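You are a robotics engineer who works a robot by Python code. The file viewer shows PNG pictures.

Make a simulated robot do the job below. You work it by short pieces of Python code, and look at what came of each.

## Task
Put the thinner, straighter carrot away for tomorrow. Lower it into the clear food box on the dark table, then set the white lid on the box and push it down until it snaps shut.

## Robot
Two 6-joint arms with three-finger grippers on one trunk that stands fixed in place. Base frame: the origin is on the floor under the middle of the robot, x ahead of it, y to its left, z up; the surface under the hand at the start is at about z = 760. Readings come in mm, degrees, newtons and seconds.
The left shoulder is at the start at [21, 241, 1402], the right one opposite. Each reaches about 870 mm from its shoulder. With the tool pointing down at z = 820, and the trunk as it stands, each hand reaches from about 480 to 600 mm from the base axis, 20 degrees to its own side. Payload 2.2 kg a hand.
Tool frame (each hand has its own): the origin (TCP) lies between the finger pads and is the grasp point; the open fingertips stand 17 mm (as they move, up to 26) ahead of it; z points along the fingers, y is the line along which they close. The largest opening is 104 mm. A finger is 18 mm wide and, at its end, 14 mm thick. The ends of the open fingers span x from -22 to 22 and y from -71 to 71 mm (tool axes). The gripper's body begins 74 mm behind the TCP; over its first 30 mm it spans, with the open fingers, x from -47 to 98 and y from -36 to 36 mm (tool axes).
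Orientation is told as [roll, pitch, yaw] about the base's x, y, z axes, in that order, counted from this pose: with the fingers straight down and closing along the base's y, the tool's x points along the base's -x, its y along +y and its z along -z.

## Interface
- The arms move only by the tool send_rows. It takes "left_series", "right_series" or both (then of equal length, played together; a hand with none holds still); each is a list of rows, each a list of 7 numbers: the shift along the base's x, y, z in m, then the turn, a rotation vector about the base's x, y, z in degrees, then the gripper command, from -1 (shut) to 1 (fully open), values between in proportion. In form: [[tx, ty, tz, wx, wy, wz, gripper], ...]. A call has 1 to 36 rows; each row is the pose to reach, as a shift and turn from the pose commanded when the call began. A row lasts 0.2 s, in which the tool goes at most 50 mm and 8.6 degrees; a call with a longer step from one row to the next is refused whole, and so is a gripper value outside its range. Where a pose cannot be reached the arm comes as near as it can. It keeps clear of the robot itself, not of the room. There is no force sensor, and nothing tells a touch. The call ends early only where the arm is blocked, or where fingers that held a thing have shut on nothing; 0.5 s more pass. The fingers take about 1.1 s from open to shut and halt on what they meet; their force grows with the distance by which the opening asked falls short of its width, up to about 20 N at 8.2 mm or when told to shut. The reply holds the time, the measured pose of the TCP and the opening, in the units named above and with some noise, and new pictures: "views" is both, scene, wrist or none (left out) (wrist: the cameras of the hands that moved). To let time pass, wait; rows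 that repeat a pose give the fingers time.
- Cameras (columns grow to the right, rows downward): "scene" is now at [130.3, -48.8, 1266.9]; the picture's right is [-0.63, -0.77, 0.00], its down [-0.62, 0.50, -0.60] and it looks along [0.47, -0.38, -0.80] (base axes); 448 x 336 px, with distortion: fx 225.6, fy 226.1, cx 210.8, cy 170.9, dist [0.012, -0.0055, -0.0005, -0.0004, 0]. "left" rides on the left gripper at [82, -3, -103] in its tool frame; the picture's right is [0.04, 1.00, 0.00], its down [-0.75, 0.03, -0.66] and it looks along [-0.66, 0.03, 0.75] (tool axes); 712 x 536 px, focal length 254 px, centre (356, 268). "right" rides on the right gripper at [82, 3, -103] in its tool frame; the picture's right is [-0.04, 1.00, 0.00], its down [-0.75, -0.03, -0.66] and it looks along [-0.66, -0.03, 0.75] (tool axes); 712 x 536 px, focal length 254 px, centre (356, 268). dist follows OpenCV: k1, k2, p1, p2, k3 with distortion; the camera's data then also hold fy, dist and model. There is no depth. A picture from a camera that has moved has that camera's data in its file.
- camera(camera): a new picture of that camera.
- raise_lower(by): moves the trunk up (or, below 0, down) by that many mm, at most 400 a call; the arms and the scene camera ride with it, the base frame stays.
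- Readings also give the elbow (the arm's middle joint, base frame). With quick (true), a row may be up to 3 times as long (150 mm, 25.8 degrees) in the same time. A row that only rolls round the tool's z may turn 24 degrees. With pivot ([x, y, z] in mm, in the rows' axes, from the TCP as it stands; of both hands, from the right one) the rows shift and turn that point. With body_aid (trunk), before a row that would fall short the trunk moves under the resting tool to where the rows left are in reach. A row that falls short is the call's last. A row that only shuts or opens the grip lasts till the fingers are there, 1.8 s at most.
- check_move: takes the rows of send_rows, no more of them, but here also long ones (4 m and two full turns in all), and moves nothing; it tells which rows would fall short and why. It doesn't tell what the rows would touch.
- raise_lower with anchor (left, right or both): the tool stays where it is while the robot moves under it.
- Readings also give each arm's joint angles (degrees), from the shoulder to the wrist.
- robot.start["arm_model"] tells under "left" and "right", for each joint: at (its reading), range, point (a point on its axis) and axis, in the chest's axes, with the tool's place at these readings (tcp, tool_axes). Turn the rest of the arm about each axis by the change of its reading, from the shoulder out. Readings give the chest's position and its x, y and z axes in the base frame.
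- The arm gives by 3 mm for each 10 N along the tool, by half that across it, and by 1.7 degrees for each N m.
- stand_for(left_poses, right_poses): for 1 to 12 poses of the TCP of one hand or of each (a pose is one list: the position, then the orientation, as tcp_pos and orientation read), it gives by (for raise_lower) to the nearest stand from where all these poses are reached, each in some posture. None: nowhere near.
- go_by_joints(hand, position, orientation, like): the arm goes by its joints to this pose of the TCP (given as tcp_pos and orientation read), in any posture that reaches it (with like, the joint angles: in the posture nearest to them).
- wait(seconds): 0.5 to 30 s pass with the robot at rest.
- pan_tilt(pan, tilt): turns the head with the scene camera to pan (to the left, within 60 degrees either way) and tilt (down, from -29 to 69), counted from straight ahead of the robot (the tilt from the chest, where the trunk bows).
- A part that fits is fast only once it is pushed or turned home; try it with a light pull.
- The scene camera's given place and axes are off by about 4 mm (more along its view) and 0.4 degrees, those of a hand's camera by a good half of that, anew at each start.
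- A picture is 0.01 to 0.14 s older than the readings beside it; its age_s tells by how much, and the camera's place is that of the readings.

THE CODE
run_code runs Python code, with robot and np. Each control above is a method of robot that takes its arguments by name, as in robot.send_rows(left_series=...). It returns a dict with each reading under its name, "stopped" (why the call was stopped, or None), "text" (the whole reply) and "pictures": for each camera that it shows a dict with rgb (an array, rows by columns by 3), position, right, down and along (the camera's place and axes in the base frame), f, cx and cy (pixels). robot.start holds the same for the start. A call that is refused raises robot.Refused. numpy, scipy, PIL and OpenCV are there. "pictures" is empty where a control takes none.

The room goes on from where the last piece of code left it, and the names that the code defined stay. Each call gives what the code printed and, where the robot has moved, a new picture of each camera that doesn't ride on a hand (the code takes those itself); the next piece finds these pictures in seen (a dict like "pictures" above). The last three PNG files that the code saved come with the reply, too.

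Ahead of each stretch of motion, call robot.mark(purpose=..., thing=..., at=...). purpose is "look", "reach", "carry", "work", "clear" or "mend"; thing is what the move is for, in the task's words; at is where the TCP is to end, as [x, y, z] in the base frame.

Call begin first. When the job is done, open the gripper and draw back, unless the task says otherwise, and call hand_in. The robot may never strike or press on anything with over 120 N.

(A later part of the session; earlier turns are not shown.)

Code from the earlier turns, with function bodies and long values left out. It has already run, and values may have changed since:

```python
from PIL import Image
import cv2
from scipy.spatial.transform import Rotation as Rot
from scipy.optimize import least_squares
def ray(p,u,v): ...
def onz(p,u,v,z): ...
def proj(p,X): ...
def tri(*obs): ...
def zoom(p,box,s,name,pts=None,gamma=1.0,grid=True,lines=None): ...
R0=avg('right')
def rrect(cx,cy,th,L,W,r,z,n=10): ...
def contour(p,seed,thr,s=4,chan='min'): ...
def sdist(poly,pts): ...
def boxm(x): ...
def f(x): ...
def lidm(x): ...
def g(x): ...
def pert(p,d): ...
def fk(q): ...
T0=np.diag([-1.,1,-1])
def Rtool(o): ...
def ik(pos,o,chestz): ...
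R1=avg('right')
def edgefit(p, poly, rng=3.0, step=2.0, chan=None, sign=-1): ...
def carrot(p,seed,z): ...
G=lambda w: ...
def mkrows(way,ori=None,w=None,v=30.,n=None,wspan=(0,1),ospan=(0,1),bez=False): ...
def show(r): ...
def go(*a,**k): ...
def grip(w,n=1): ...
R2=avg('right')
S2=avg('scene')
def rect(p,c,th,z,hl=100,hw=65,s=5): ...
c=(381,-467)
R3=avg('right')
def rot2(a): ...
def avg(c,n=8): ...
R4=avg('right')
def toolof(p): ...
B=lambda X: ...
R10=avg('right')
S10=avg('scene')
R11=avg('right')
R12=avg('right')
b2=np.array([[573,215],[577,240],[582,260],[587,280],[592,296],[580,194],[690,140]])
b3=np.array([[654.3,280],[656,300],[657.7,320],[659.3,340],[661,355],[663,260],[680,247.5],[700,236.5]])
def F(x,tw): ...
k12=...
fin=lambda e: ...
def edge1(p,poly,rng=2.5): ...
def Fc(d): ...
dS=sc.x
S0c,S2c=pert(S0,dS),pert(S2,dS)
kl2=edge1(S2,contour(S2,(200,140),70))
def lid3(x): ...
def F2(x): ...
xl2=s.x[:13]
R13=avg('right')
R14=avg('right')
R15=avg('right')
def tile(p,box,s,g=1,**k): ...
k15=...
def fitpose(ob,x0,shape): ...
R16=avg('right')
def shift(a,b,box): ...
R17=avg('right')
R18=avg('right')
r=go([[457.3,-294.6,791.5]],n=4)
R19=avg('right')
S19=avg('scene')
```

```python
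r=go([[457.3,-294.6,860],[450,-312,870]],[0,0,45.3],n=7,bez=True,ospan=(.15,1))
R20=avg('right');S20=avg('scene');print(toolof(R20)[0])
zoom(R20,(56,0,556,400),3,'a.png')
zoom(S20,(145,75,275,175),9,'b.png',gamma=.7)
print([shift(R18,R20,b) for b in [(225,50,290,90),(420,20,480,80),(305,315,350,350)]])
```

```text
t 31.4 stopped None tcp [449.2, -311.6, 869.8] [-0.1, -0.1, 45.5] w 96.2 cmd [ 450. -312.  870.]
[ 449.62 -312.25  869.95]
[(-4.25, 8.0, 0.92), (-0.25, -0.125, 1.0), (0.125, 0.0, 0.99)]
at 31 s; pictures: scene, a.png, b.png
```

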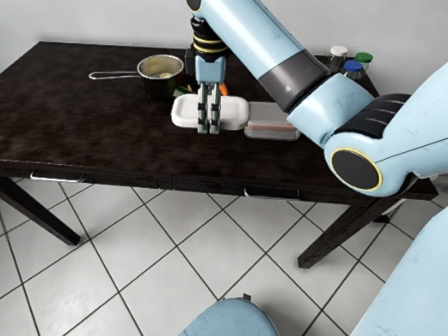

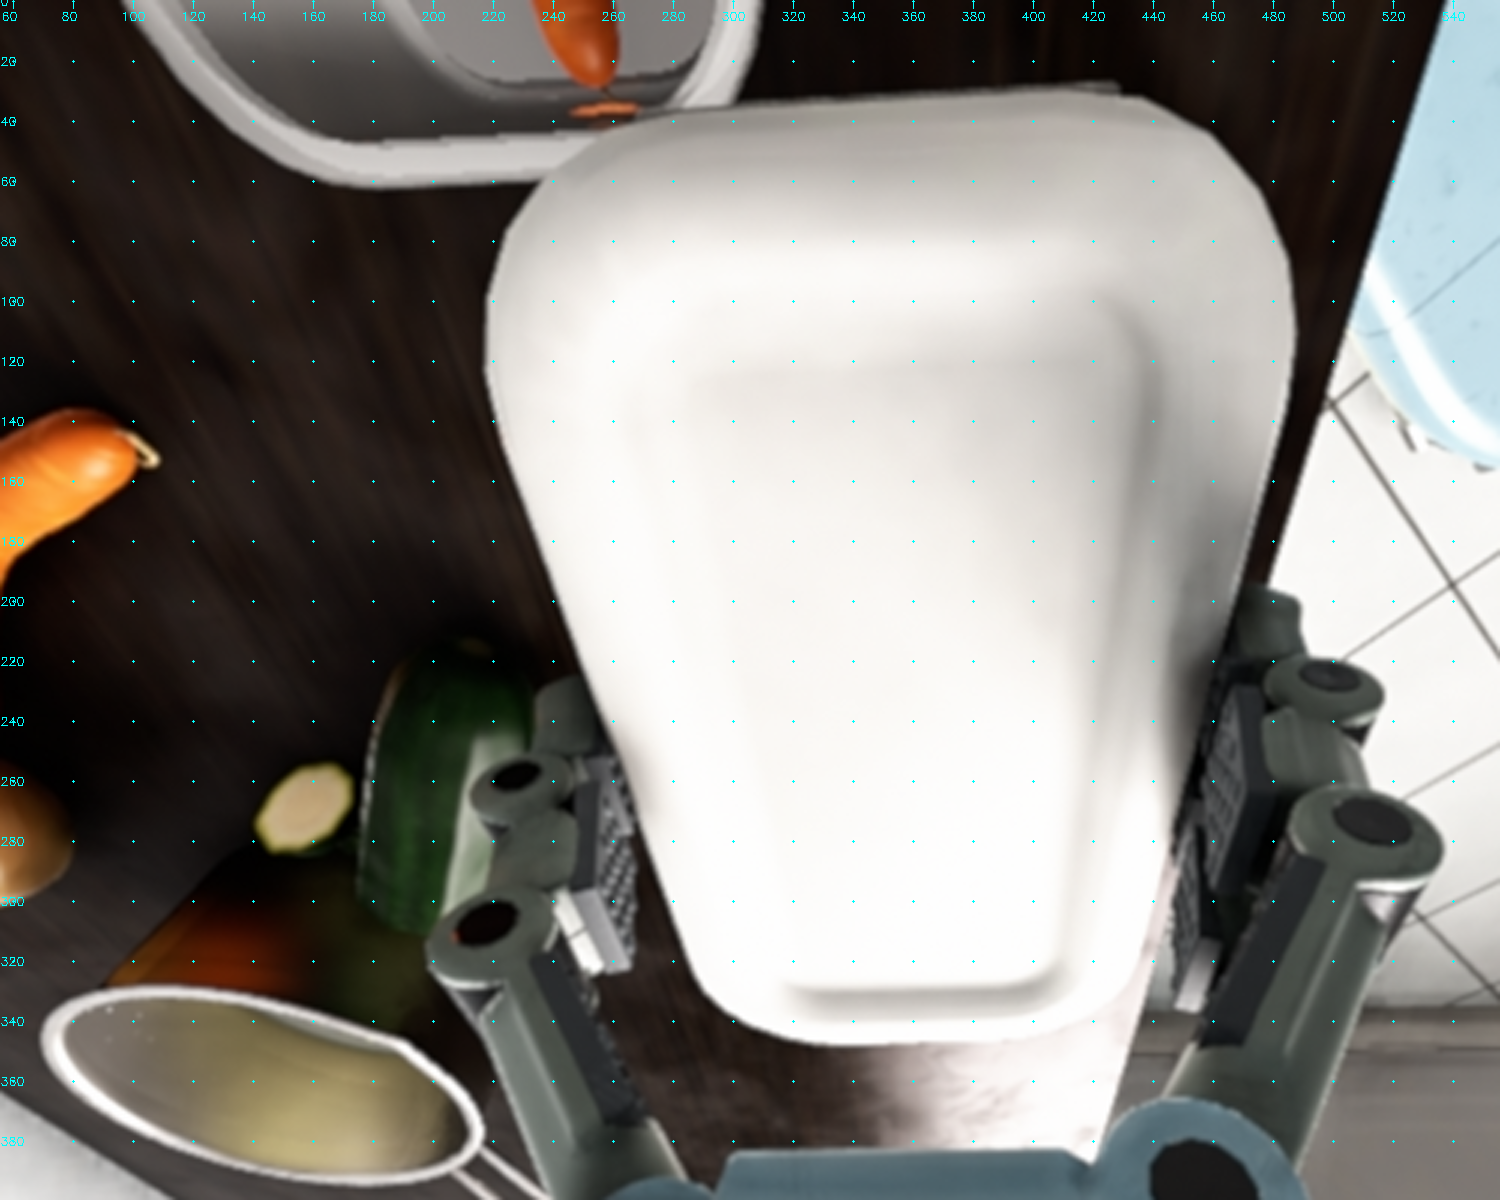

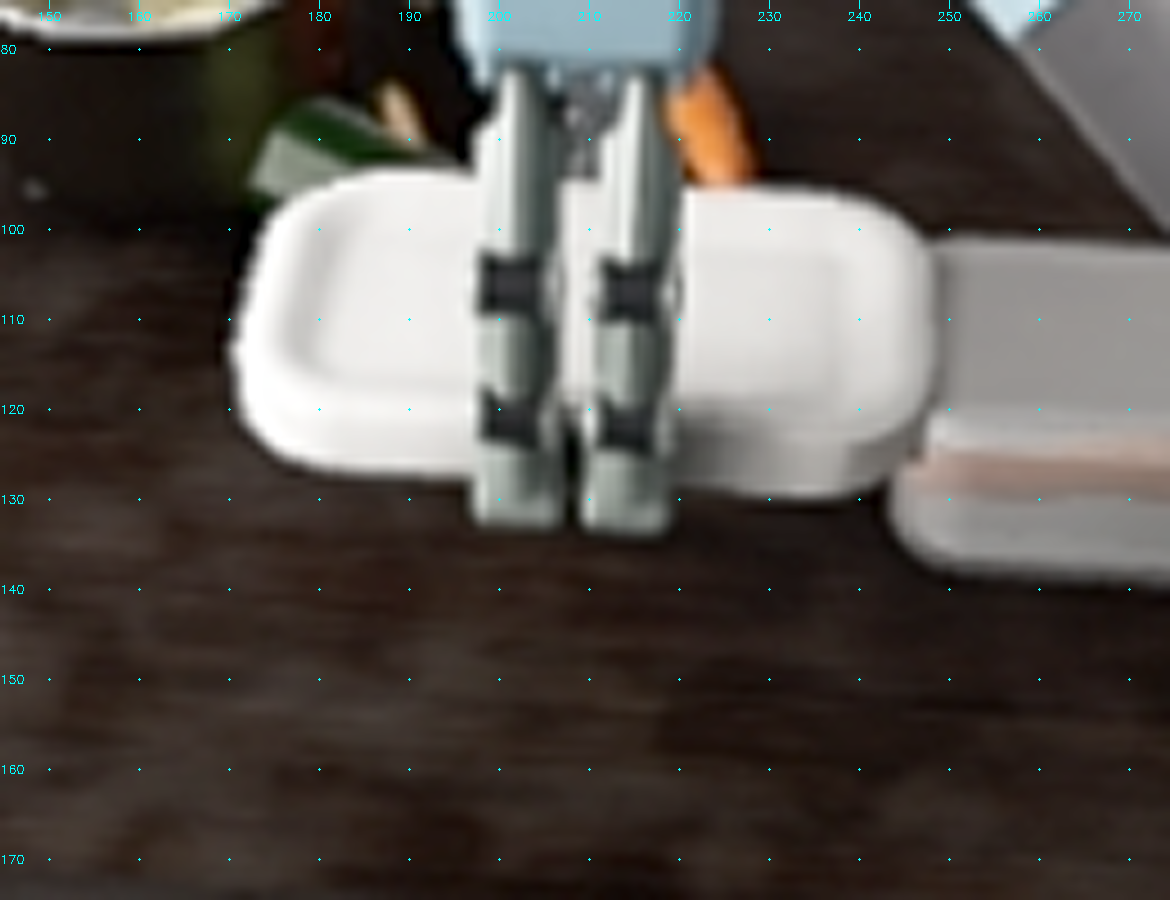

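```python
def rim3(cx,cy,th,L,W,r,z,t=2.5): return np.vstack([rrect(cx,cy,th,L,W,r,z,n=6),rrect(cx,cy,th,L,W,r,z-t,n=6)])
def rimedges(p,x,keep,rng=4):
    e=edge1(p,proj(p,rim3(*x)),rng);return e[keep(e[:,0],e[:,1])]
xb=[381,-467,45.2,165.5,91.5,26,820]
VA=[(R0,rimedges(R0,xb,lambda u,v:u>0)),(R1,rimedges(R1,xb,lambda u,v:u<412)),
 (R2,rimedges(R2,xb,lambda u,v:((u>640)&(v<150)))),
 (R4,rimedges(R4,xb,lambda u,v:(v<205)|((v>305)&(u>320)&(u<352))))]
VB=[(R10,rimedges(R10,xb,lambda u,v:((v<235)&~((u>300)&(u<405)))|((v>350)&(u>305)&(u<372)),5)),(R11,rimedges(R11,xb,lambda u,v:(v<205)|((v>305)&(u>320)&(u<368)),5)),
 (R15,rimedges(R15,xb,lambda u,v:v>2,6)),(R20,rimedges(R20,xb,lambda u,v:(u<228)|(v<28),6))]
print([len(e) for p,e in VA+VB])
def Fb(x):
    D=x[11:].reshape(-1,6);r=[]
    for i,(p,e) in enumerate(VA+VB):
        po=x[0:3] if i<len(VA) else x[3:6]
        r.append(.6*(sdist(proj(pert(p,D[i]),rim3(*po,*x[6:10])),e)-x[10]))
    return np.concatenate(r+[[x[10]],(D/[.7,.7,.7,.1,.1,.1]).ravel()])
s=least_squares(Fb,np.r_[xb[:3],xb,0,np.zeros(48)],loss='soft_l1',f_scale=.5);xB=s.x[:11];print(xB);print(s.x[11:].reshape(-1,6))
k19=np.array([[275,39],[420,31.5],[437,32],[460,44],[475,62],[485,86],[488,110],[468,195],[433,322],[425,335],[412,343],[398,346],[340,348],[322,347.5],[307,343],[296,336],[289,327],[246,222],[217,123],[218,98],[224,77],[238,56],[260,42]],float)
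def lidedges(p):
    e=edge1(p,k19,4);u,v=e.T
    return e[(((u<264)|(u>430))&(v<190))|((v>300)&(u<372))|((u<260)&(v<220)&(v>100))]
e19=lidedges(R19);e18=lidedges(R18)
def lid4(x,sh):
    L,W,r,h,a,b=sh
    rings=[rrect(0,0,0,L,W,r,0,n=6)]+[rrect(0,0,0,L-2*a*(1-np.cos(t)),W-2*a*(1-np.cos(t)),r-a*(1-np.cos(t)),h-b+b*np.sin(t),n=6) for t in np.radians([0,30,60,90])]
    return Rot.from_euler('xyz',[x[5],x[4],x[3]],degrees=True).apply(np.vstack(rings))+x[:3]
e12b=edge1(R12,k12,3);e12b=e12b[~((e12b[:,1]<40)&(e12b[:,0]>280)&(e12b[:,0]<412))]
e15b=edge1(R15,k15,3);e15b=e15b[~((e15b[:,1]<62)&(e15b[:,0]>306)&(e15b[:,0]<406))]
def Fl(x,w):
    sh=x[18:24]
    r=[.6*(sdist(proj(R12,lid4(x[0:6],sh)),e12b)-x[24]),.6*(sdist(proj(R15,lid4(x[6:12],sh)),e15b)-x[24]),.6*(sdist(proj(R18,lid4(x[12:18],sh)),e18)-x[24])]
    r+=[.5*sdist(proj(p,lid4(x[0:6],sh)),e) for p,e in [(R2,b2[:-1]),(R3,b3)]]+[.3*(sdist(proj(S2c,lid4(x[:6],sh)),kl2)-x[25])]
    return np.concatenate(r+[[x[24]-xB[10],x[25],(x[2]-x[8]),(x[8]-x[14]),(x[6]-x[12]),(x[7]-x[13]),(sh[4]-5)/2,(sh[5]-5)/2,w*(sh[0]-sh[1]-xB[6]+xB[7])]])
for w in (0,3):
    s=least_squares(Fl,np.r_[xl2[:6],[456.6,-293.2,765,45.5,-3.9,0]*2,171,98,29,19.5,5,5,0,0],args=(w,),loss='soft_l1',f_scale=.5);xL=s.x;print(s.cost,xL[:24].reshape(-1,6),xL[24:])
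    t18,Rt18=toolof(R18);lin=Rt18.T@(xL[12:15]-t18);Rin=(Rt18@T0).T@Rot.from_euler('xyz',xL[[17,16,15]],degrees=True).as_matrix()
    print('lid in tool',lin,Rot.from_matrix(Rin).as_euler('xyz',degrees=True))
M4=lid4(xL[12:18],xL[18:24])
zoom(R18,(196,10,516,360),4,'a.png',pts=e18,lines=[proj(R18,M4[24:48]),proj(R18,M4[72:96]),proj(R18,M4[:24])])
zoom(R10,(216,80,496,380),4,'b.png',pts=VB[0][1],lines=[[(0,0)],proj(R10,rim3(*xB[3:10])[:24])])
```

```text
[298, 340, 21, 263, 263, 276, 91, 100]
[ 381.09 -466.9    45.09  381.48 -468.68   45.37  164.75   91.58   26.54
  819.83   -0.04]
[[ 0.03 -0.58  0.52 -0.05 -0.01 -0.02]
 [ 0.   -0.1   0.37  0.   -0.01  0.  ]
 [-0.07  0.07  0.08  0.01  0.    0.01]
 [ 0.04  0.82 -0.42  0.01  0.    0.01]
 [ 0.78  0.3  -0.84 -0.26  0.13  0.03]
 [ 1.83 -0.17 -0.92 -0.01 -0.02 -0.01]
 [-0.75 -0.19 -0.06 -0.01  0.02 -0.07]
 [-2.29  0.09  7.57 -0.    0.   -0.01]]
21.84574029341905 [[ 458.43 -290.31  768.16   45.02   -2.85   -0.56]
 [ 456.5  -293.43  766.74   45.45   -2.79   -0.15]
 [ 456.41 -294.51  766.62   45.45   -2.83    0.04]
 [ 168.56   96.82   29.03   16.99    4.25    4.  ]] [1.63 0.04]
lid in tool [ 0.93  0.56 14.53] [-0.01  0.86  0.12]
22.874004508350932 [[ 458.74 -290.03  767.68   45.01   -2.51   -0.6 ]
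 [ 456.82 -293.1   765.88   45.45   -2.38   -0.16]
 [ 456.71 -294.22  766.52   45.42   -2.57   -0.1 ]
 [ 169.32   96.42   29.01   16.03    3.09    2.98]] [2.14 0.07]
lid in tool [ 0.52  0.55 14.65] [-0.16  1.11  0.09]
at 31 s; pictures: a.png, b.png
```

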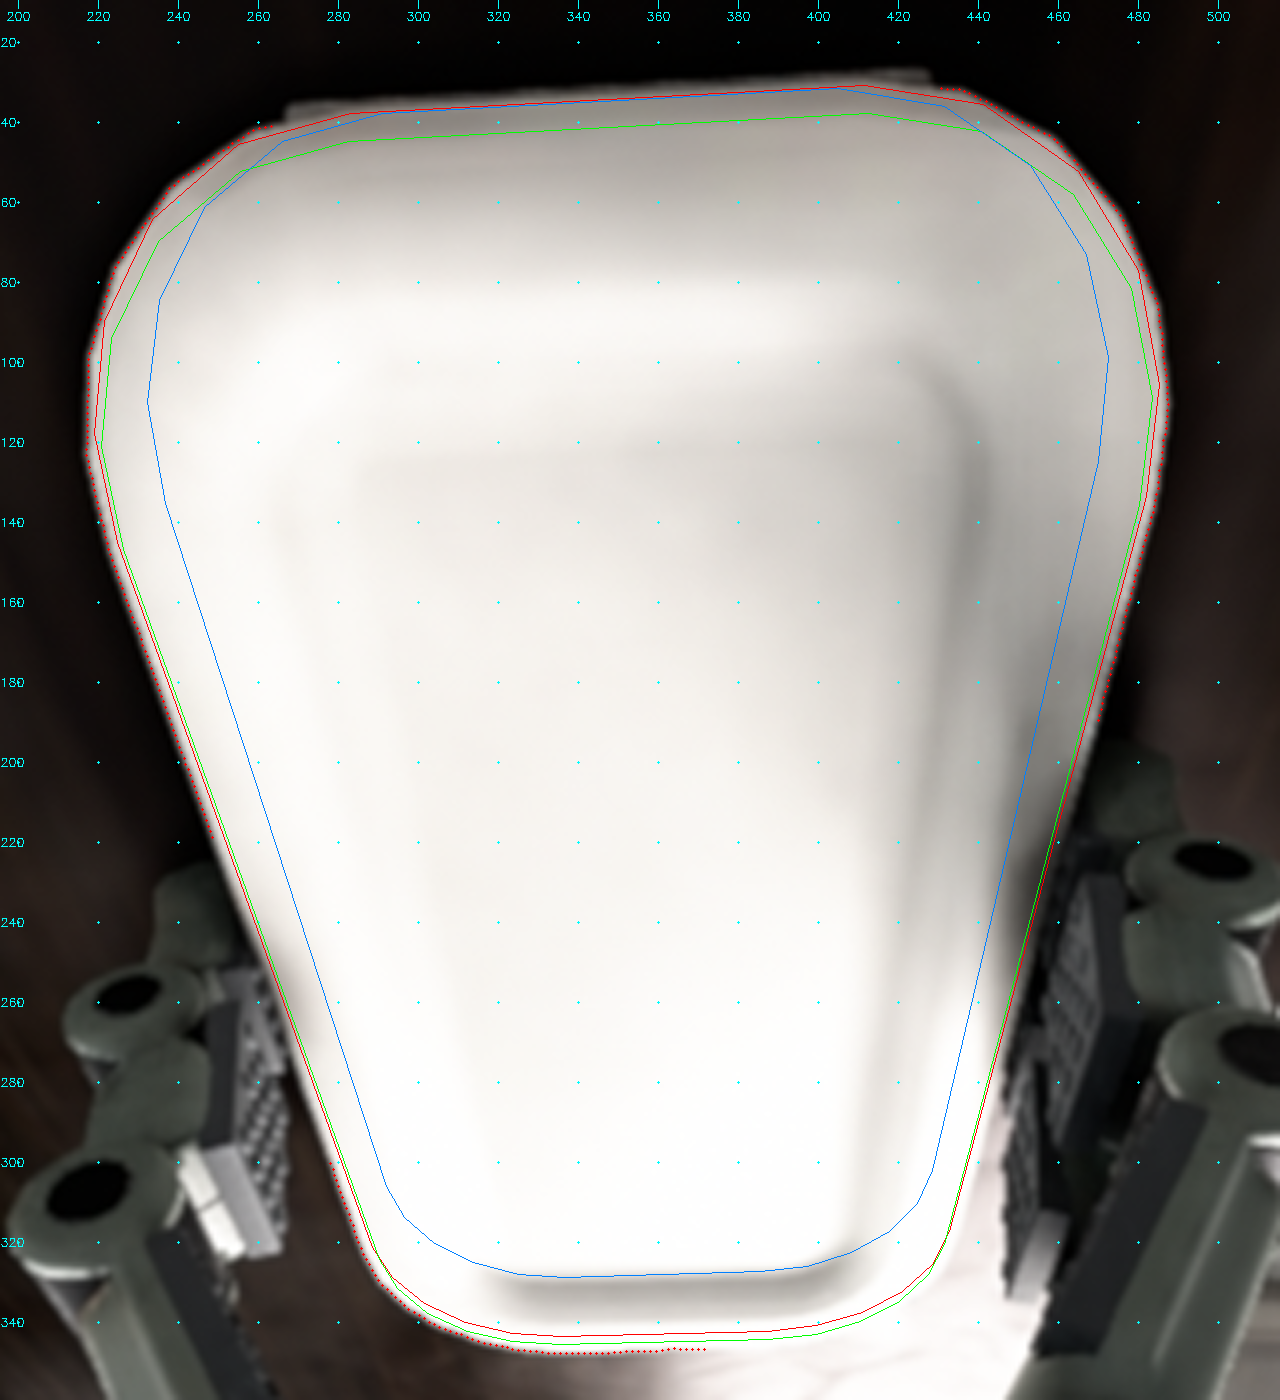

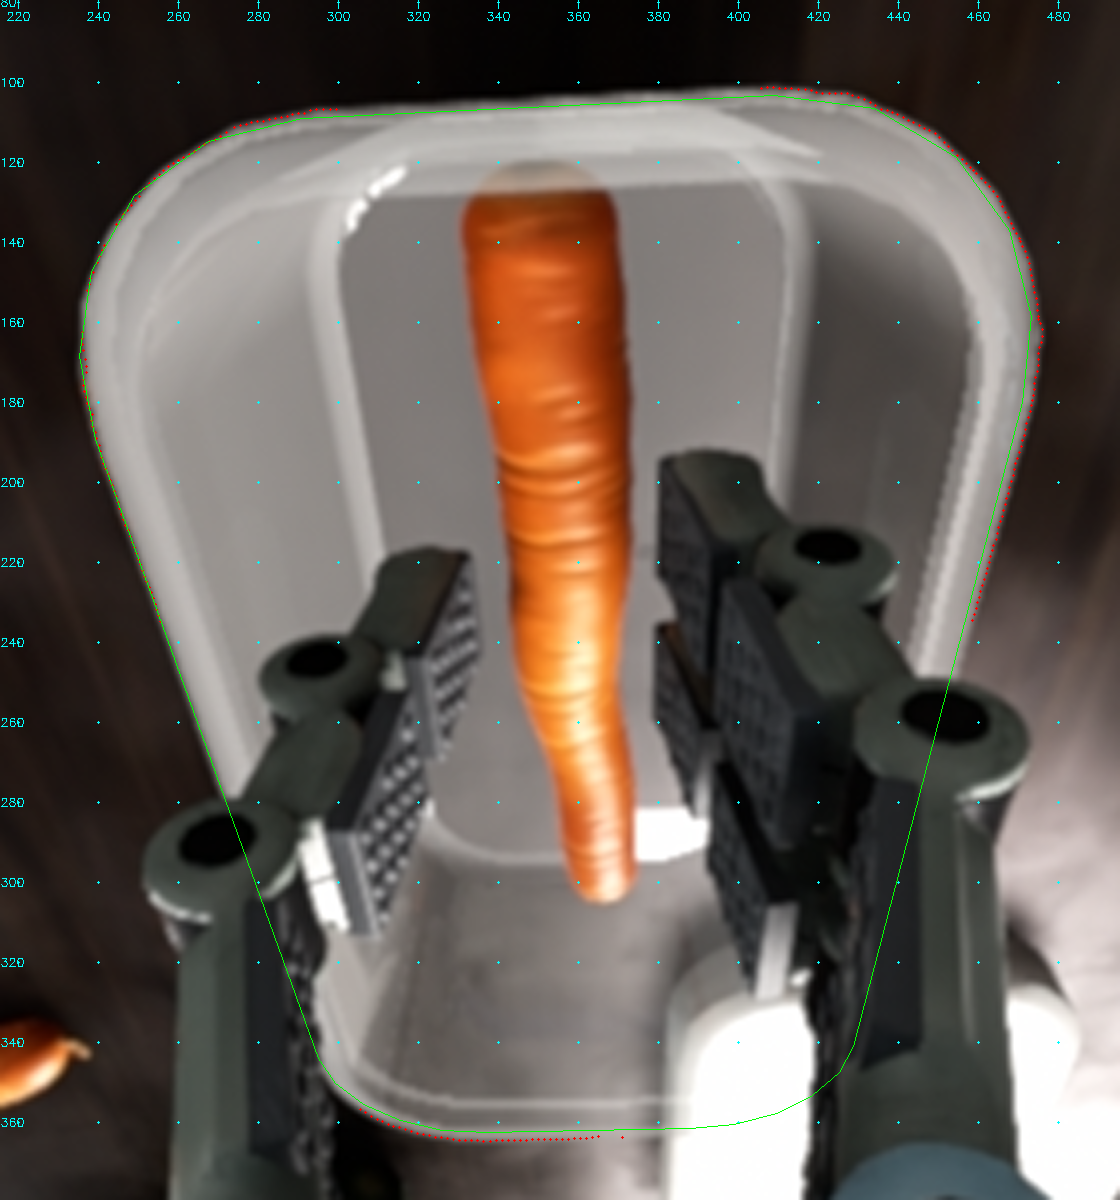

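```python
def rim3(cx,cy,th,L,W,r,z,t=2.5): return np.vstack([rrect(cx,cy,th,L,W,r,z,n=7),rrect(cx,cy,th,L,W,r,z-t,n=7)])
def lid4(x,sh):
    L,W,r,h,a,b=sh
    rings=[rrect(0,0,0,L,W,r,0,n=7)]+[rrect(0,0,0,L-2*a*(1-np.cos(t)),W-2*a*(1-np.cos(t)),r-a*(1-np.cos(t)),h-b+b*np.sin(t),n=7) for t in np.radians([0,30,60,90])]
    return Rot.from_euler('xyz',[x[5],x[4],x[3]],degrees=True).apply(np.vstack(rings))+x[:3]
VB4=VB[3];VB=VB[:3]
s=least_squares(Fb,np.r_[xb[:3],xb,0,np.zeros(42)],loss='soft_l1',f_scale=.5);xB=s.x[:11];print(xB);print(s.x[11:].reshape(-1,6))
e12b=fin(edgefit(R12,k12,3));e12b=e12b[~((e12b[:,1]<40)&(e12b[:,0]>280)&(e12b[:,0]<412))]
e15b=fin(edgefit(R15,k15,3));e15b=e15b[~((e15b[:,1]<62)&(e15b[:,0]>306)&(e15b[:,0]<406))]
def lidedges(p):
    e=fin(edgefit(p,k19,4));u,v=e.T
    return e[(((u<264)|(u>430))&(v<190))|((v>300)&(u<372))|((u<260)&(v<220)&(v>100))]
e18=lidedges(R18)
for w in (0,3):
    s=least_squares(Fl,np.r_[xl2[:6],[456.6,-293.2,765,45.5,-3.9,0]*2,171,98,29,19.5,5,5,0,0],args=(w,),loss='soft_l1',f_scale=.5);xL=s.x;print(s.cost,xL[:24].reshape(-1,6),xL[24:])
    t18,Rt18=toolof(R18);lin=Rt18.T@(xL[12:15]-t18);Rin=(Rt18@T0).T@Rot.from_euler('xyz',xL[[17,16,15]],degrees=True).as_matrix()
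    print('lid in tool',lin,Rot.from_matrix(Rin).as_euler('xyz',degrees=True))
def lidnow(p):
    t,Rt=toolof(p);o=Rot.from_matrix(Rt@T0@Rin).as_euler('xyz',degrees=True);return np.r_[t+Rt@lin,o[::-1]]
x20=lidnow(R20);print(x20);M4=lid4(x20,xL[18:24]);S20c=pert(S20,dS)
zoom(S20,(160,85,265,145),13,'a.png',lines=[proj(S20c,M4[:28]),proj(S20c,M4[84:112])])
Image.fromarray(np.vstack([rect(p,c,45.2,820,s=6) for p in (R15,R20)])).save('b.png')
```

```text
[ 381.04 -466.99   45.08  380.6  -468.64   45.41  164.36   91.33   26.46
  820.22    0.06]
[[ 0.03 -0.62  0.78 -0.06 -0.01 -0.02]
 [ 0.02 -0.16  0.56 -0.   -0.01 -0.  ]
 [-0.13  0.13  0.15  0.02  0.01  0.01]
 [ 0.08  0.82 -0.17  0.01  0.    0.02]
 [ 0.01  0.35 -0.59 -0.23  0.13  0.04]
 [ 1.07 -0.06 -0.64 -0.01 -0.01 -0.01]
 [-1.75 -0.23  0.01 -0.01  0.02 -0.07]]
10.297882984838557 [[ 458.36 -290.31  768.64   45.11   -3.22   -0.36]
 [ 456.4  -293.4   767.3    45.49   -3.31    0.31]
 [ 456.35 -294.51  767.33   45.53   -3.11    0.46]
 [ 168.2    96.68   29.09   16.47    4.74    3.32]] [1.  0.1]
lid in tool [ 0.92  0.6  13.82] [0.41 0.57 0.2 ]
11.306863303867928 [[ 458.69 -290.    768.13   45.09   -2.83   -0.39]
 [ 456.77 -293.01  766.34   45.49   -2.82    0.3 ]
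 [ 456.68 -294.2   767.21   45.49   -2.77    0.25]
 [ 169.07   96.26   29.07   15.64    3.91    2.59]] [1.59 0.14]
lid in tool [ 0.48  0.59 13.97] [0.2  0.91 0.15]
[ 448.89 -312.2   855.97   45.53    0.88    0.07]
at 31 s; pictures: a.png, b.png
```

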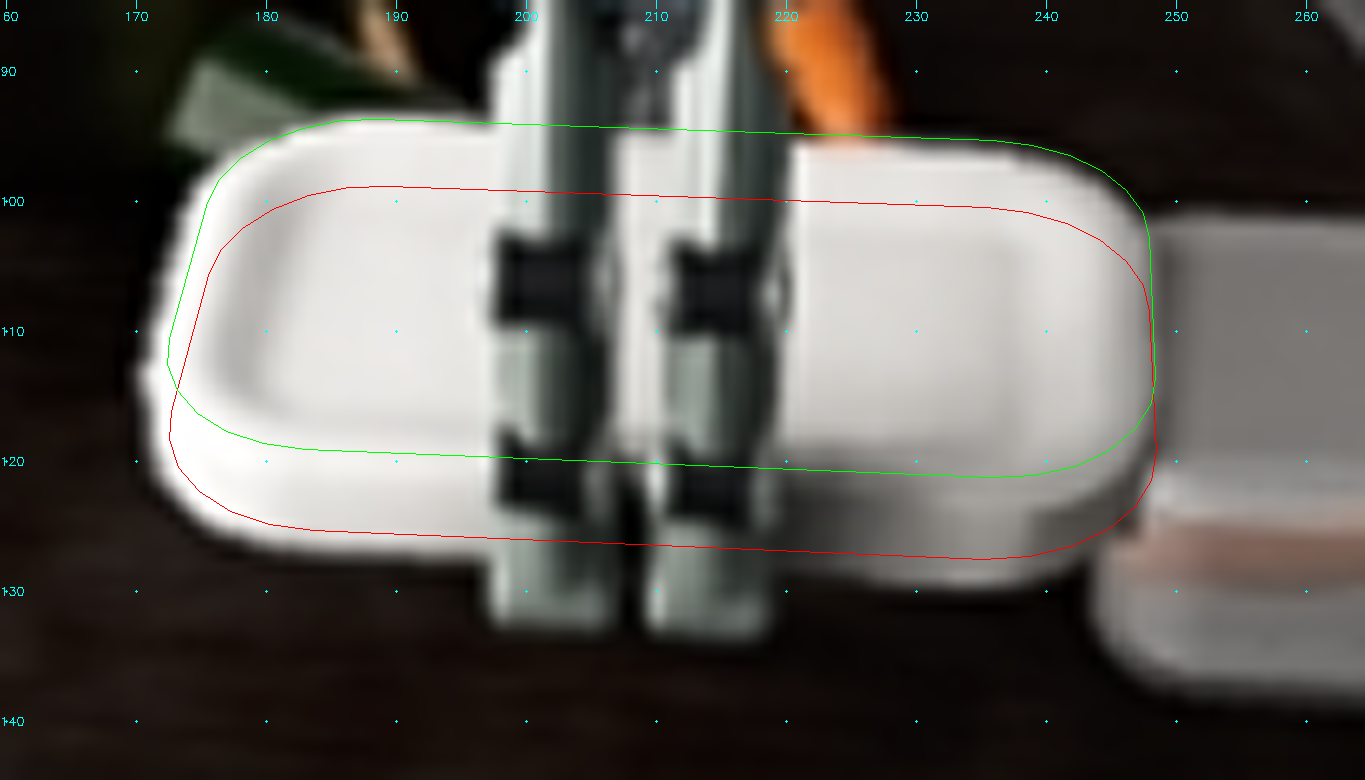

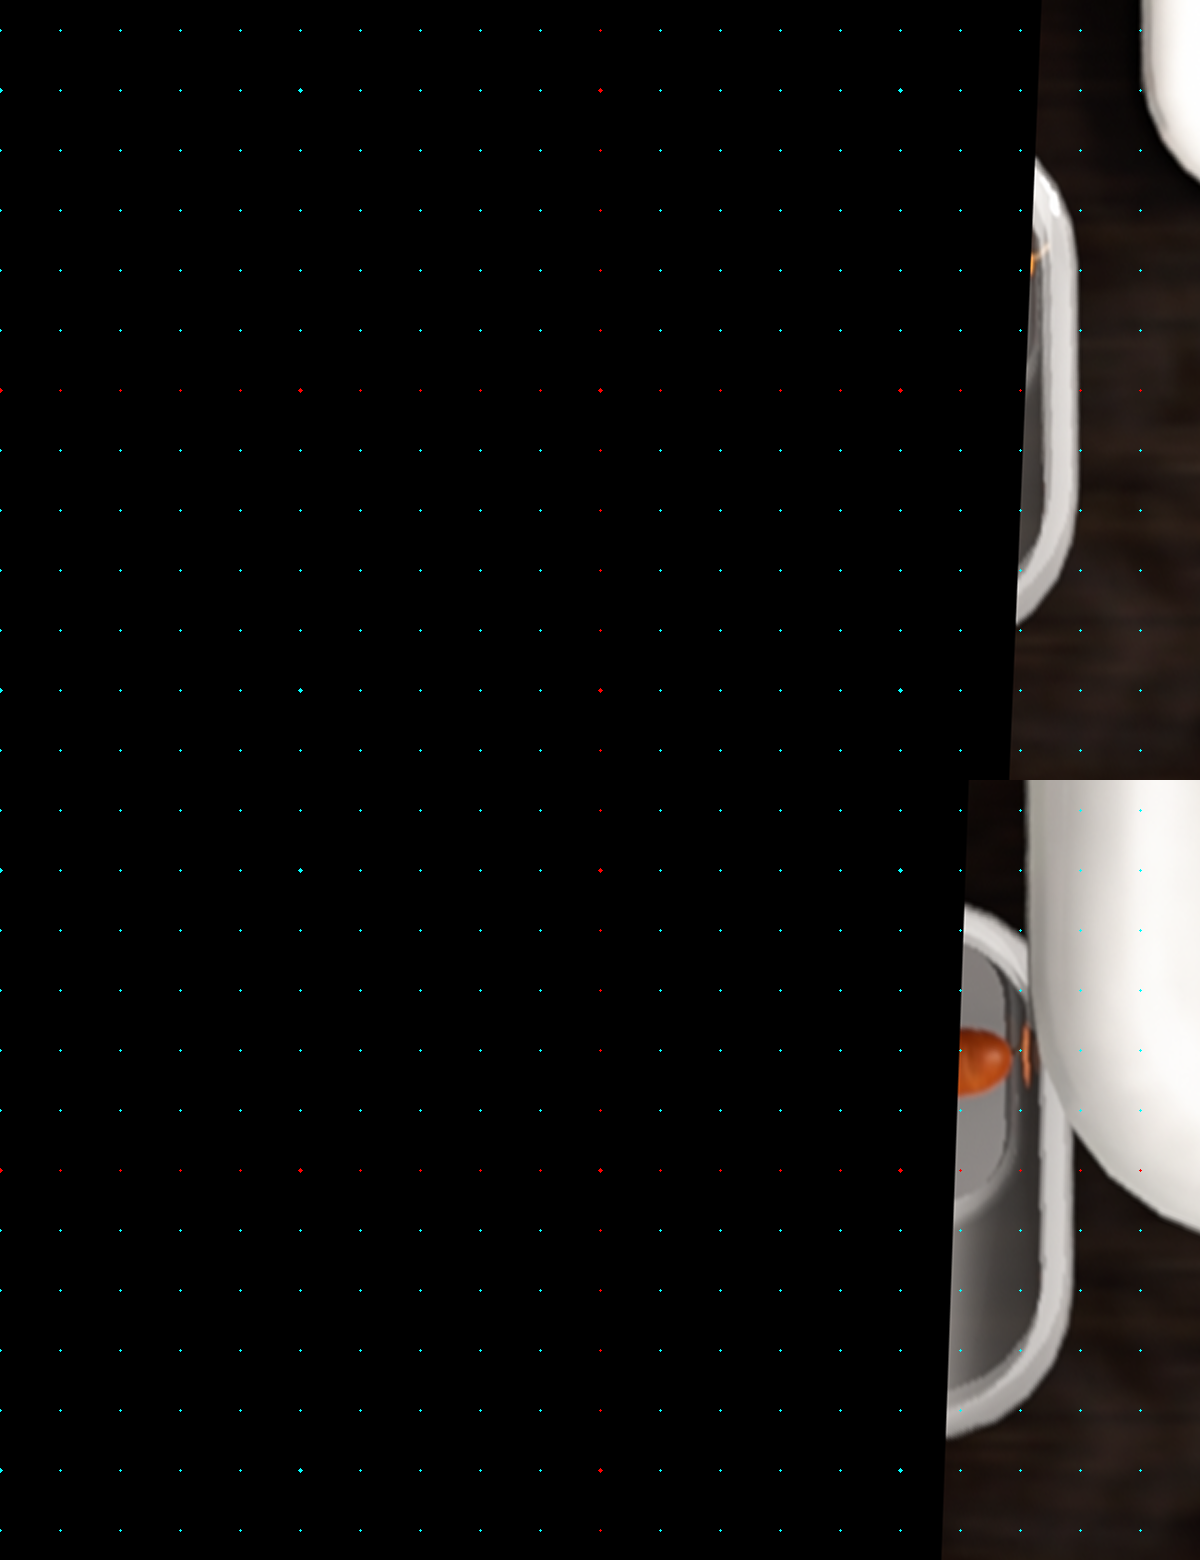

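```python
robot.mark(purpose='carry',thing='the white lid',at=[381,-469,828])
ua=np.array([np.cos(np.radians(45.3)),np.sin(np.radians(45.3)),0]);uc=np.array([-ua[1],ua[0],0])
TG=np.array([381.6,-468.8,0])
r=go([[420,-392,872],TG+24*ua+3*uc+[0,0,860]],[0,-0.2,45.2],n=8,bez=True)
R21=avg('right');S21=avg('scene');t21=toolof(R21)[0];print(t21,B(t21))
zoom(R21,(156,0,556,400),3,'a.png',lines=[proj(R21,rim3(*xB[3:10])[:28])])
zoom(S21,(210,60,340,160),9,'b.png',gamma=.7)
print([shift(R18,R21,b) for b in [(215,70,250,130),(460,60,490,120),(305,315,350,350)]])
```

```text
t 33.2 stopped None tcp [395.6, -448.6, 860.0] [0.0, -0.1, 45.5] w 96.2 cmd [ 396.35 -449.63  860.  ]
[ 395.63 -449.62  861.47] [22.64  1.86]
[(0.0, 0.25, 1.0), (-0.125, 0.125, 1.0), (1.625, 0.125, 0.97)]
at 33 s; pictures: scene, a.png, b.png
```

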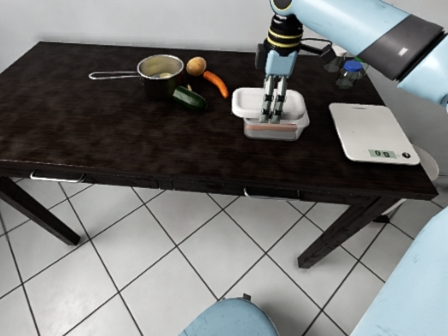

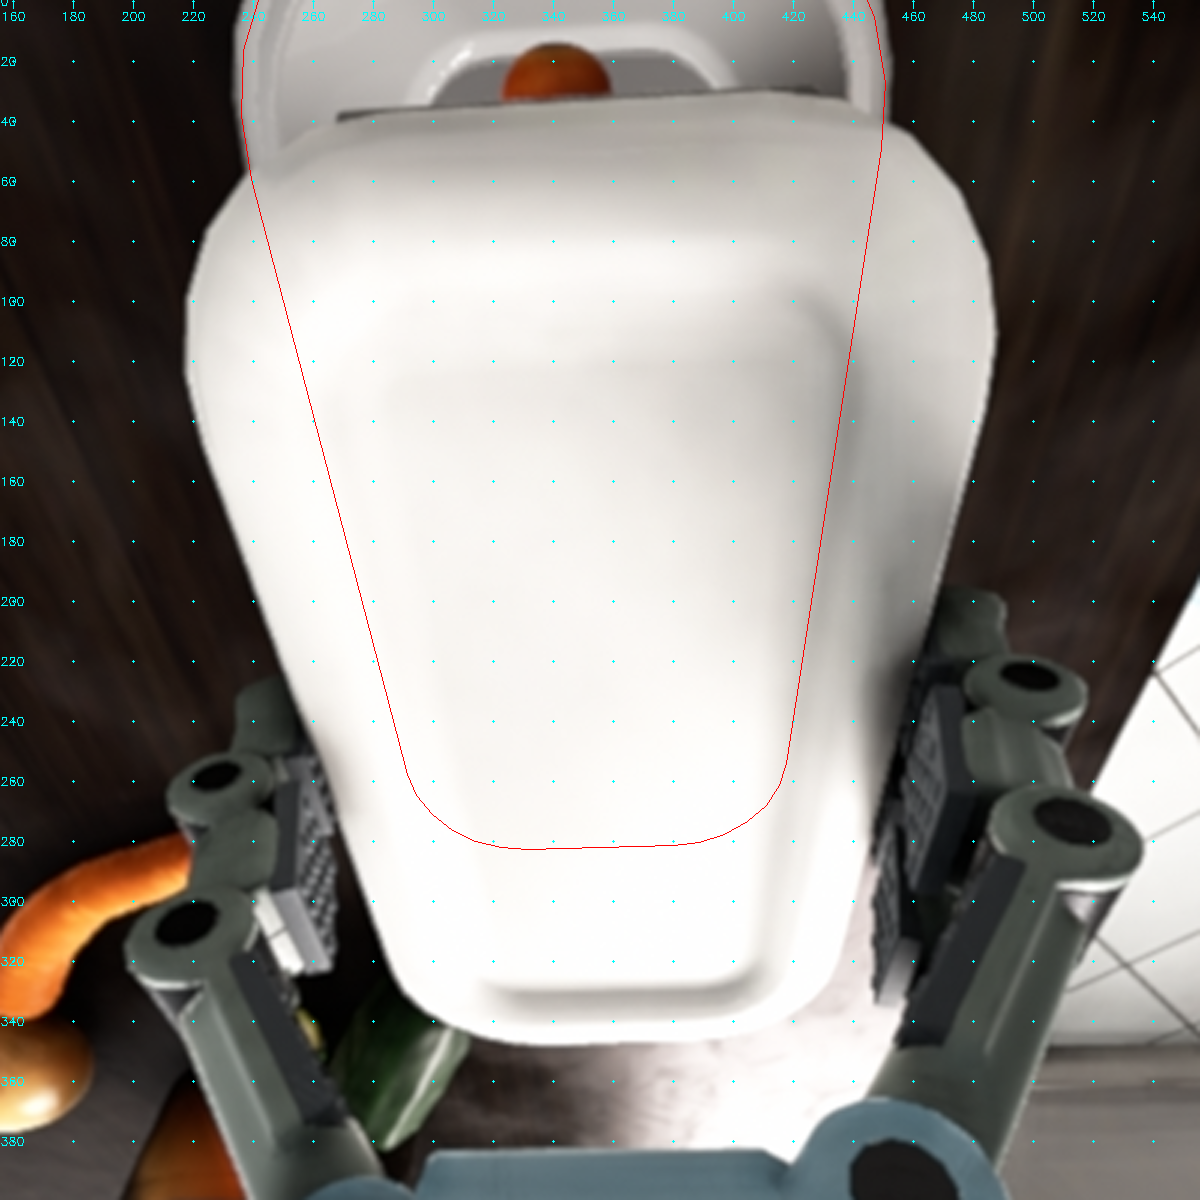

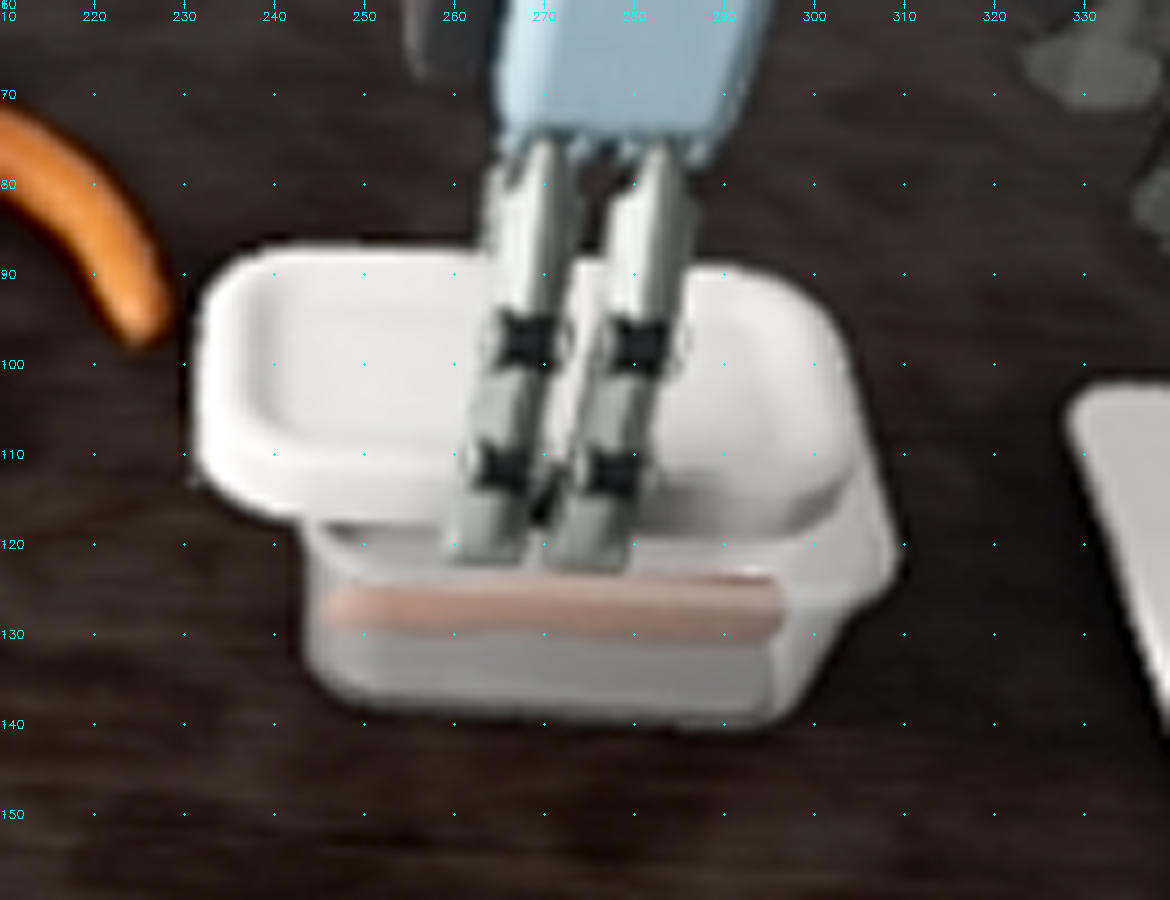

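```python
c2=np.array(c)-60*ua[:2]
Image.fromarray(np.hstack([rect(p,c2,45.2,z,hl=30,hw=55,s=7) for z in (763,820) for p in (R11,R21)])).save('a.png')
zoom(S21,(215,95,255,135),20,'b.png',gamma=.5)
```

```text
at 33 s; pictures: a.png, b.png
```

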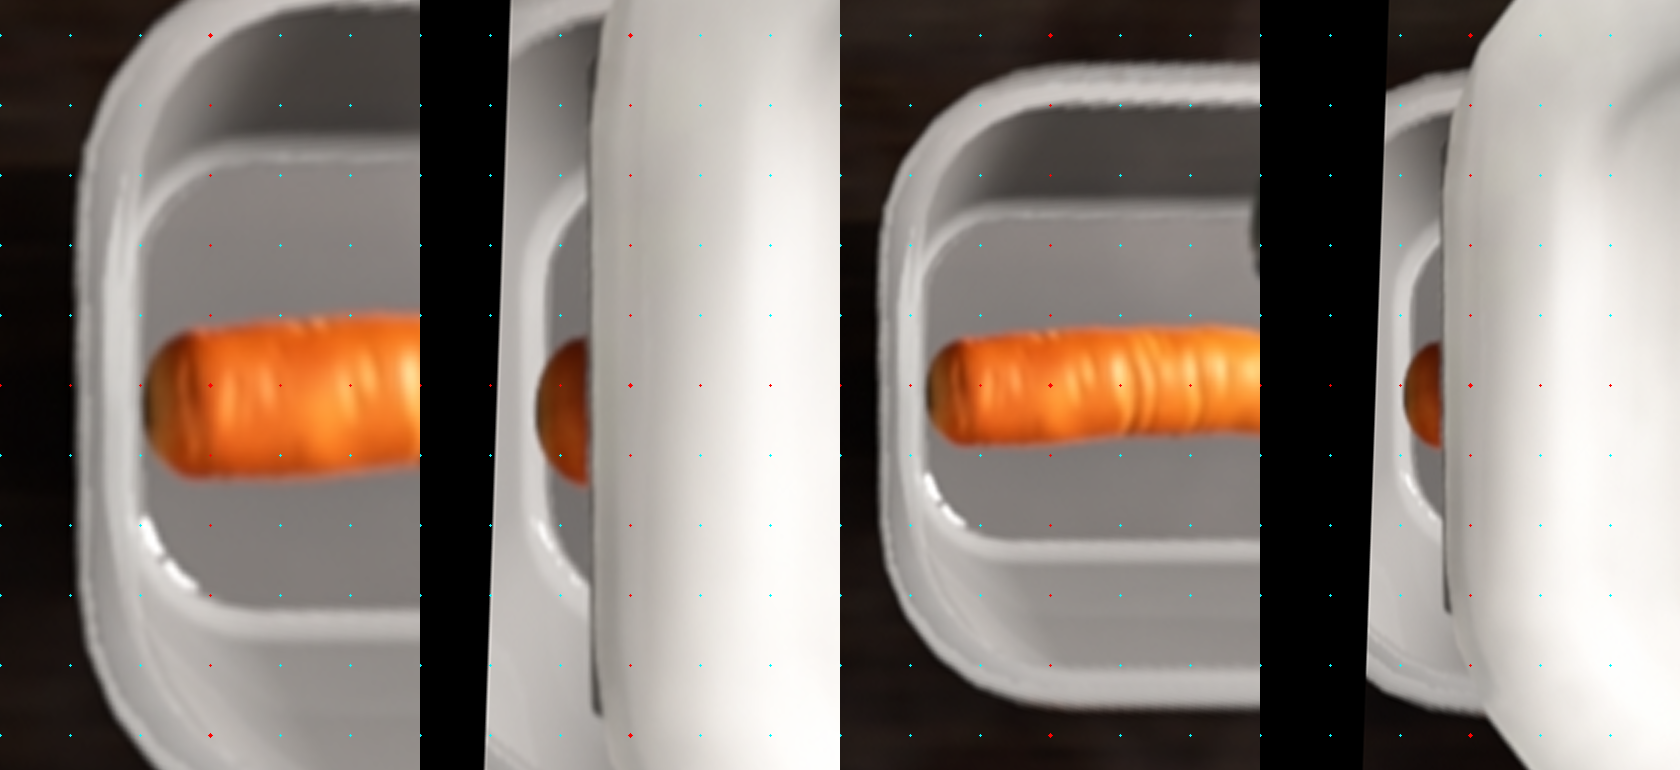

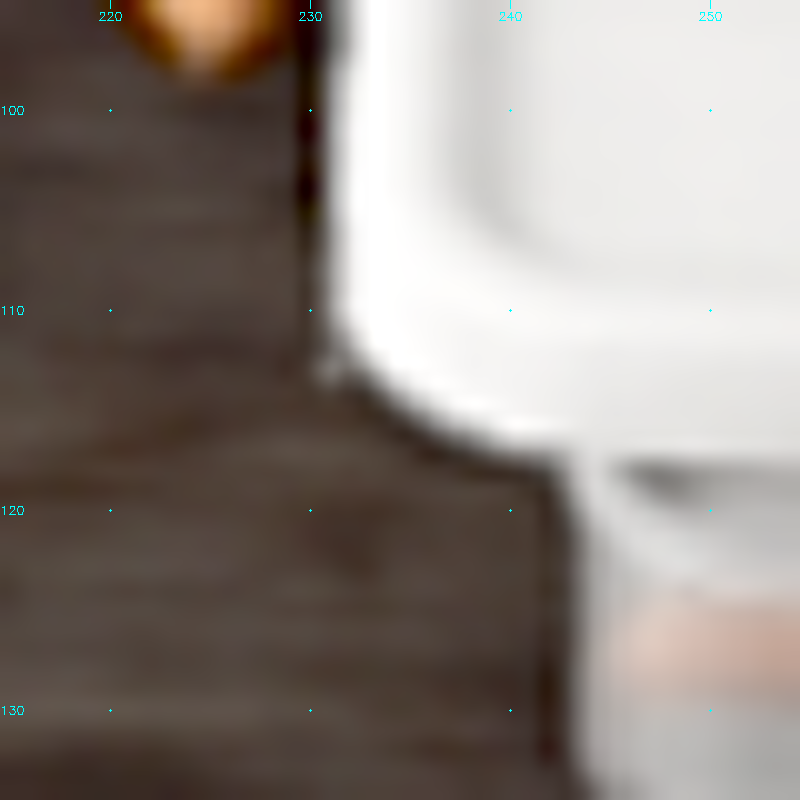

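```python
r=go([[381.2,-469.8,858],[381.2,-469.8,856],[381.2,-469.8,846]],n=4,bez=True)
R22=avg('right');S22=avg('scene');t=toolof(R22)[0];print(t,B(t),B(r['right_tcp_pos']))
zoom(R22,(156,0,556,400),3,'a.png',lines=[proj(R22,rim3(*xB[3:10])[:28])])
zoom(S22,(220,70,330,155),11,'b.png',gamma=.7)
```

```text
t 34.4 stopped None tcp [379.5, -470.3, 847.0] [0.0, -0.2, 45.5] w 96.2 cmd [ 381.2 -469.8  846. ]
[ 379.52 -471.02  847.84] [-3.9  -1.78] [-3.4  -1.26]
at 34 s; pictures: scene, a.png, b.png
```

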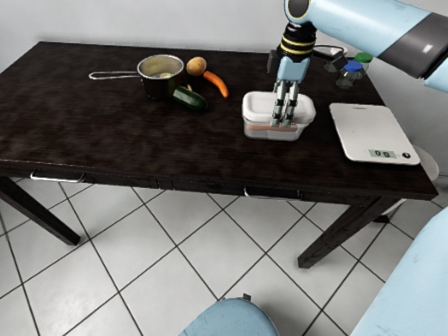

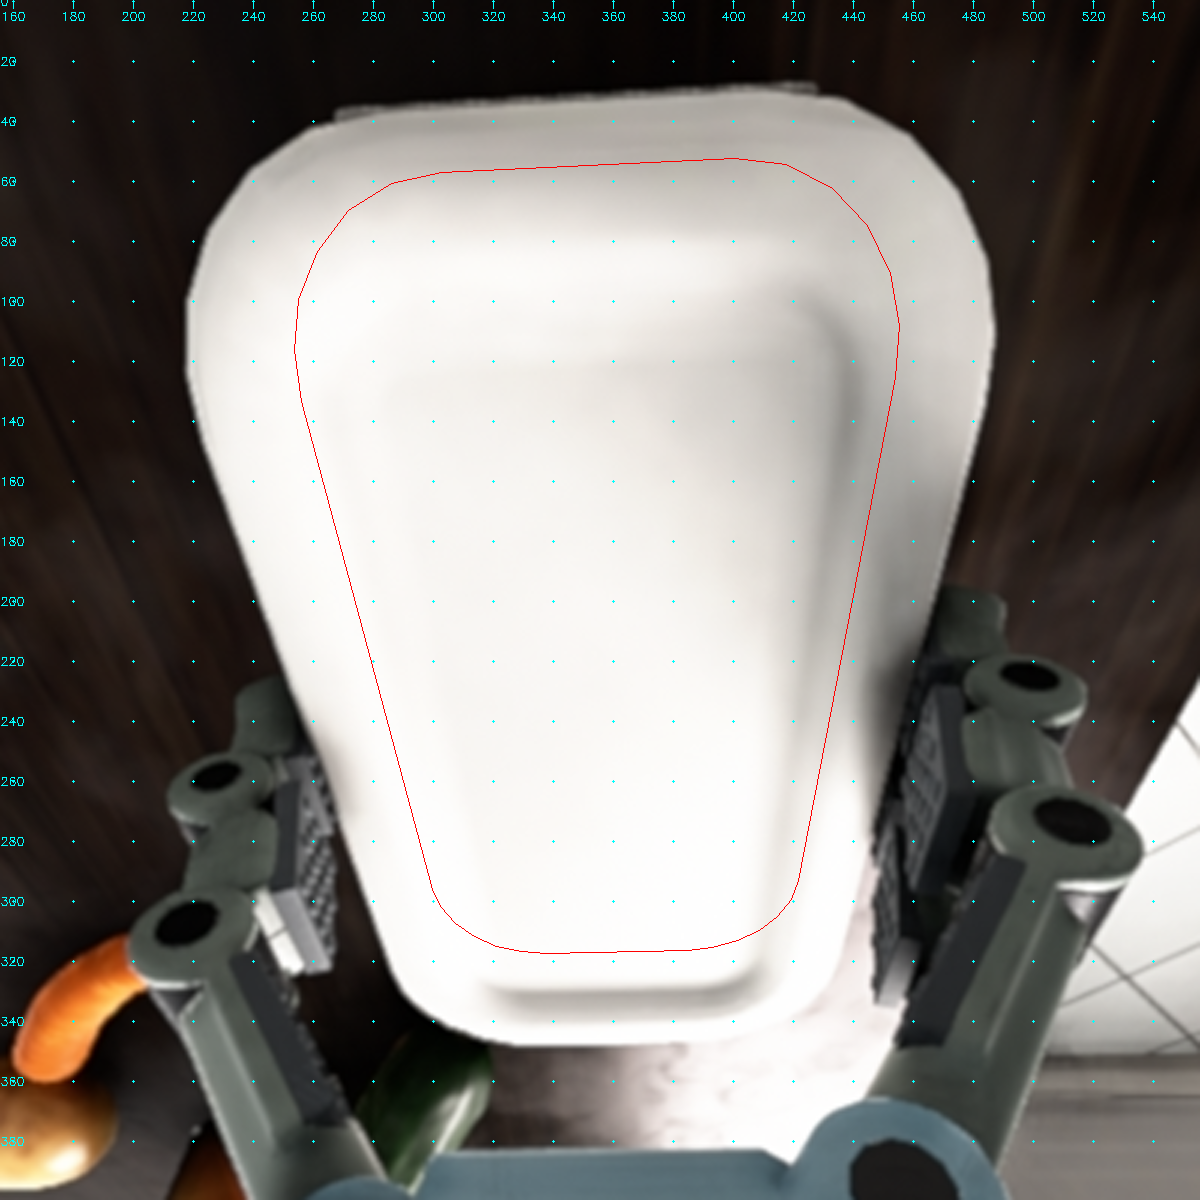

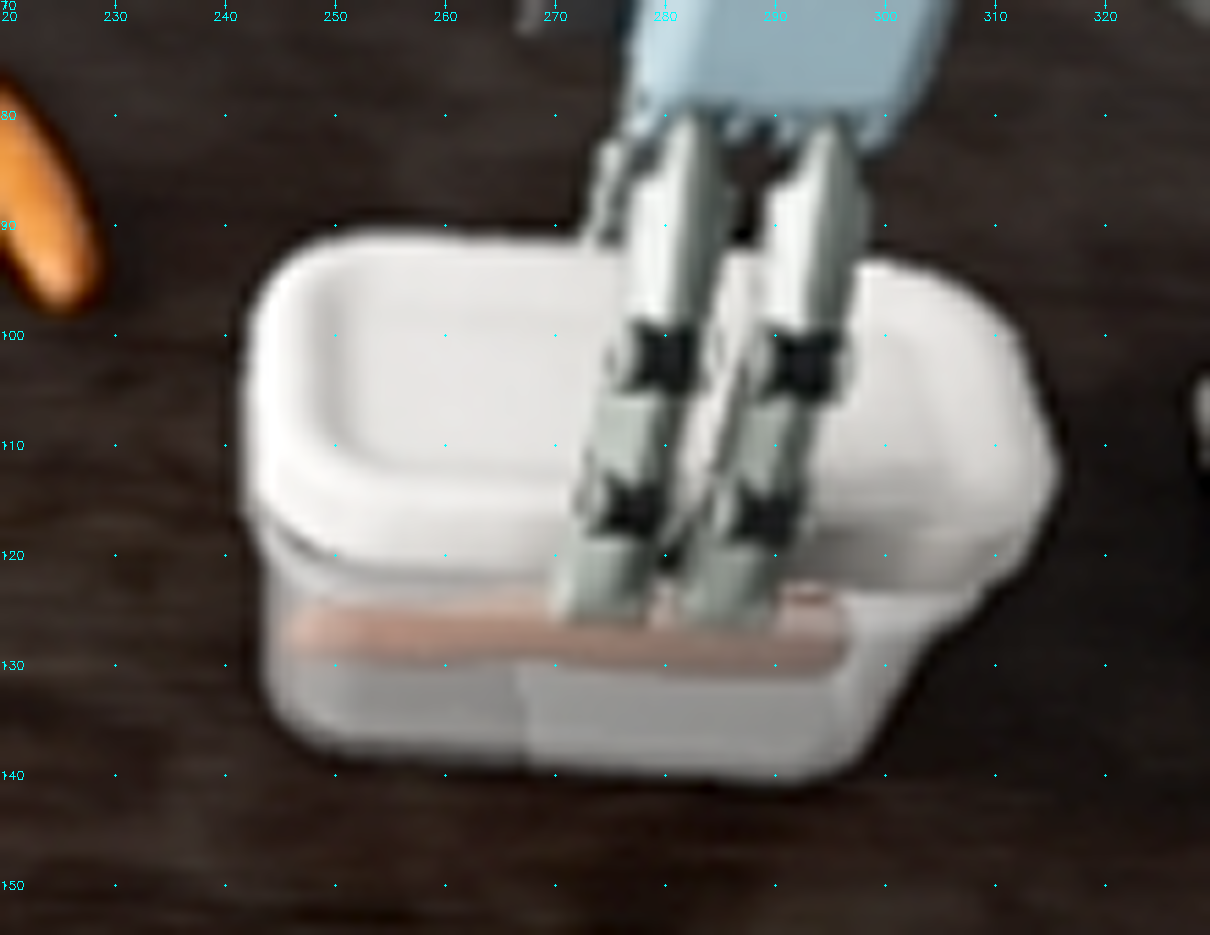

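```python
for n,p in [('2',S2),('10',S10),('20',S20),('22',S22)]:
    print(n,[shift(S21,p,b) for b in [(239,128,256,141),(284,132,302,143),(325,98,345,118),(214,78,230,99)]])
Image.fromarray(np.vstack([tile(p,(230,105,325,147),14,.7) for p in (S10,S22)])).save('a.png')
```

```text
2 [(-0.375, -0.125, 0.99), (-0.5, 0.0, 1.0), (-0.375, 0.125, 0.99), (0.0, -0.125, 1.0)]
10 [(0.0, 0.0, 1.0), (0.0, 0.0, 1.0), (-0.25, 0.125, 1.0), (0.0, -0.125, 1.0)]
20 [(0.25, 0.375, 0.98), (-0.125, 0.125, 1.0), (-20.0, -8.0, 0.45), (15.0, -4.25, 0.42)]
22 [(0.125, 0.0, 1.0), (-0.25, 0.25, 0.98), (0.125, 0.125, 1.0), (0.0, -0.125, 1.0)]
at 34 s; pictures: a.png
```

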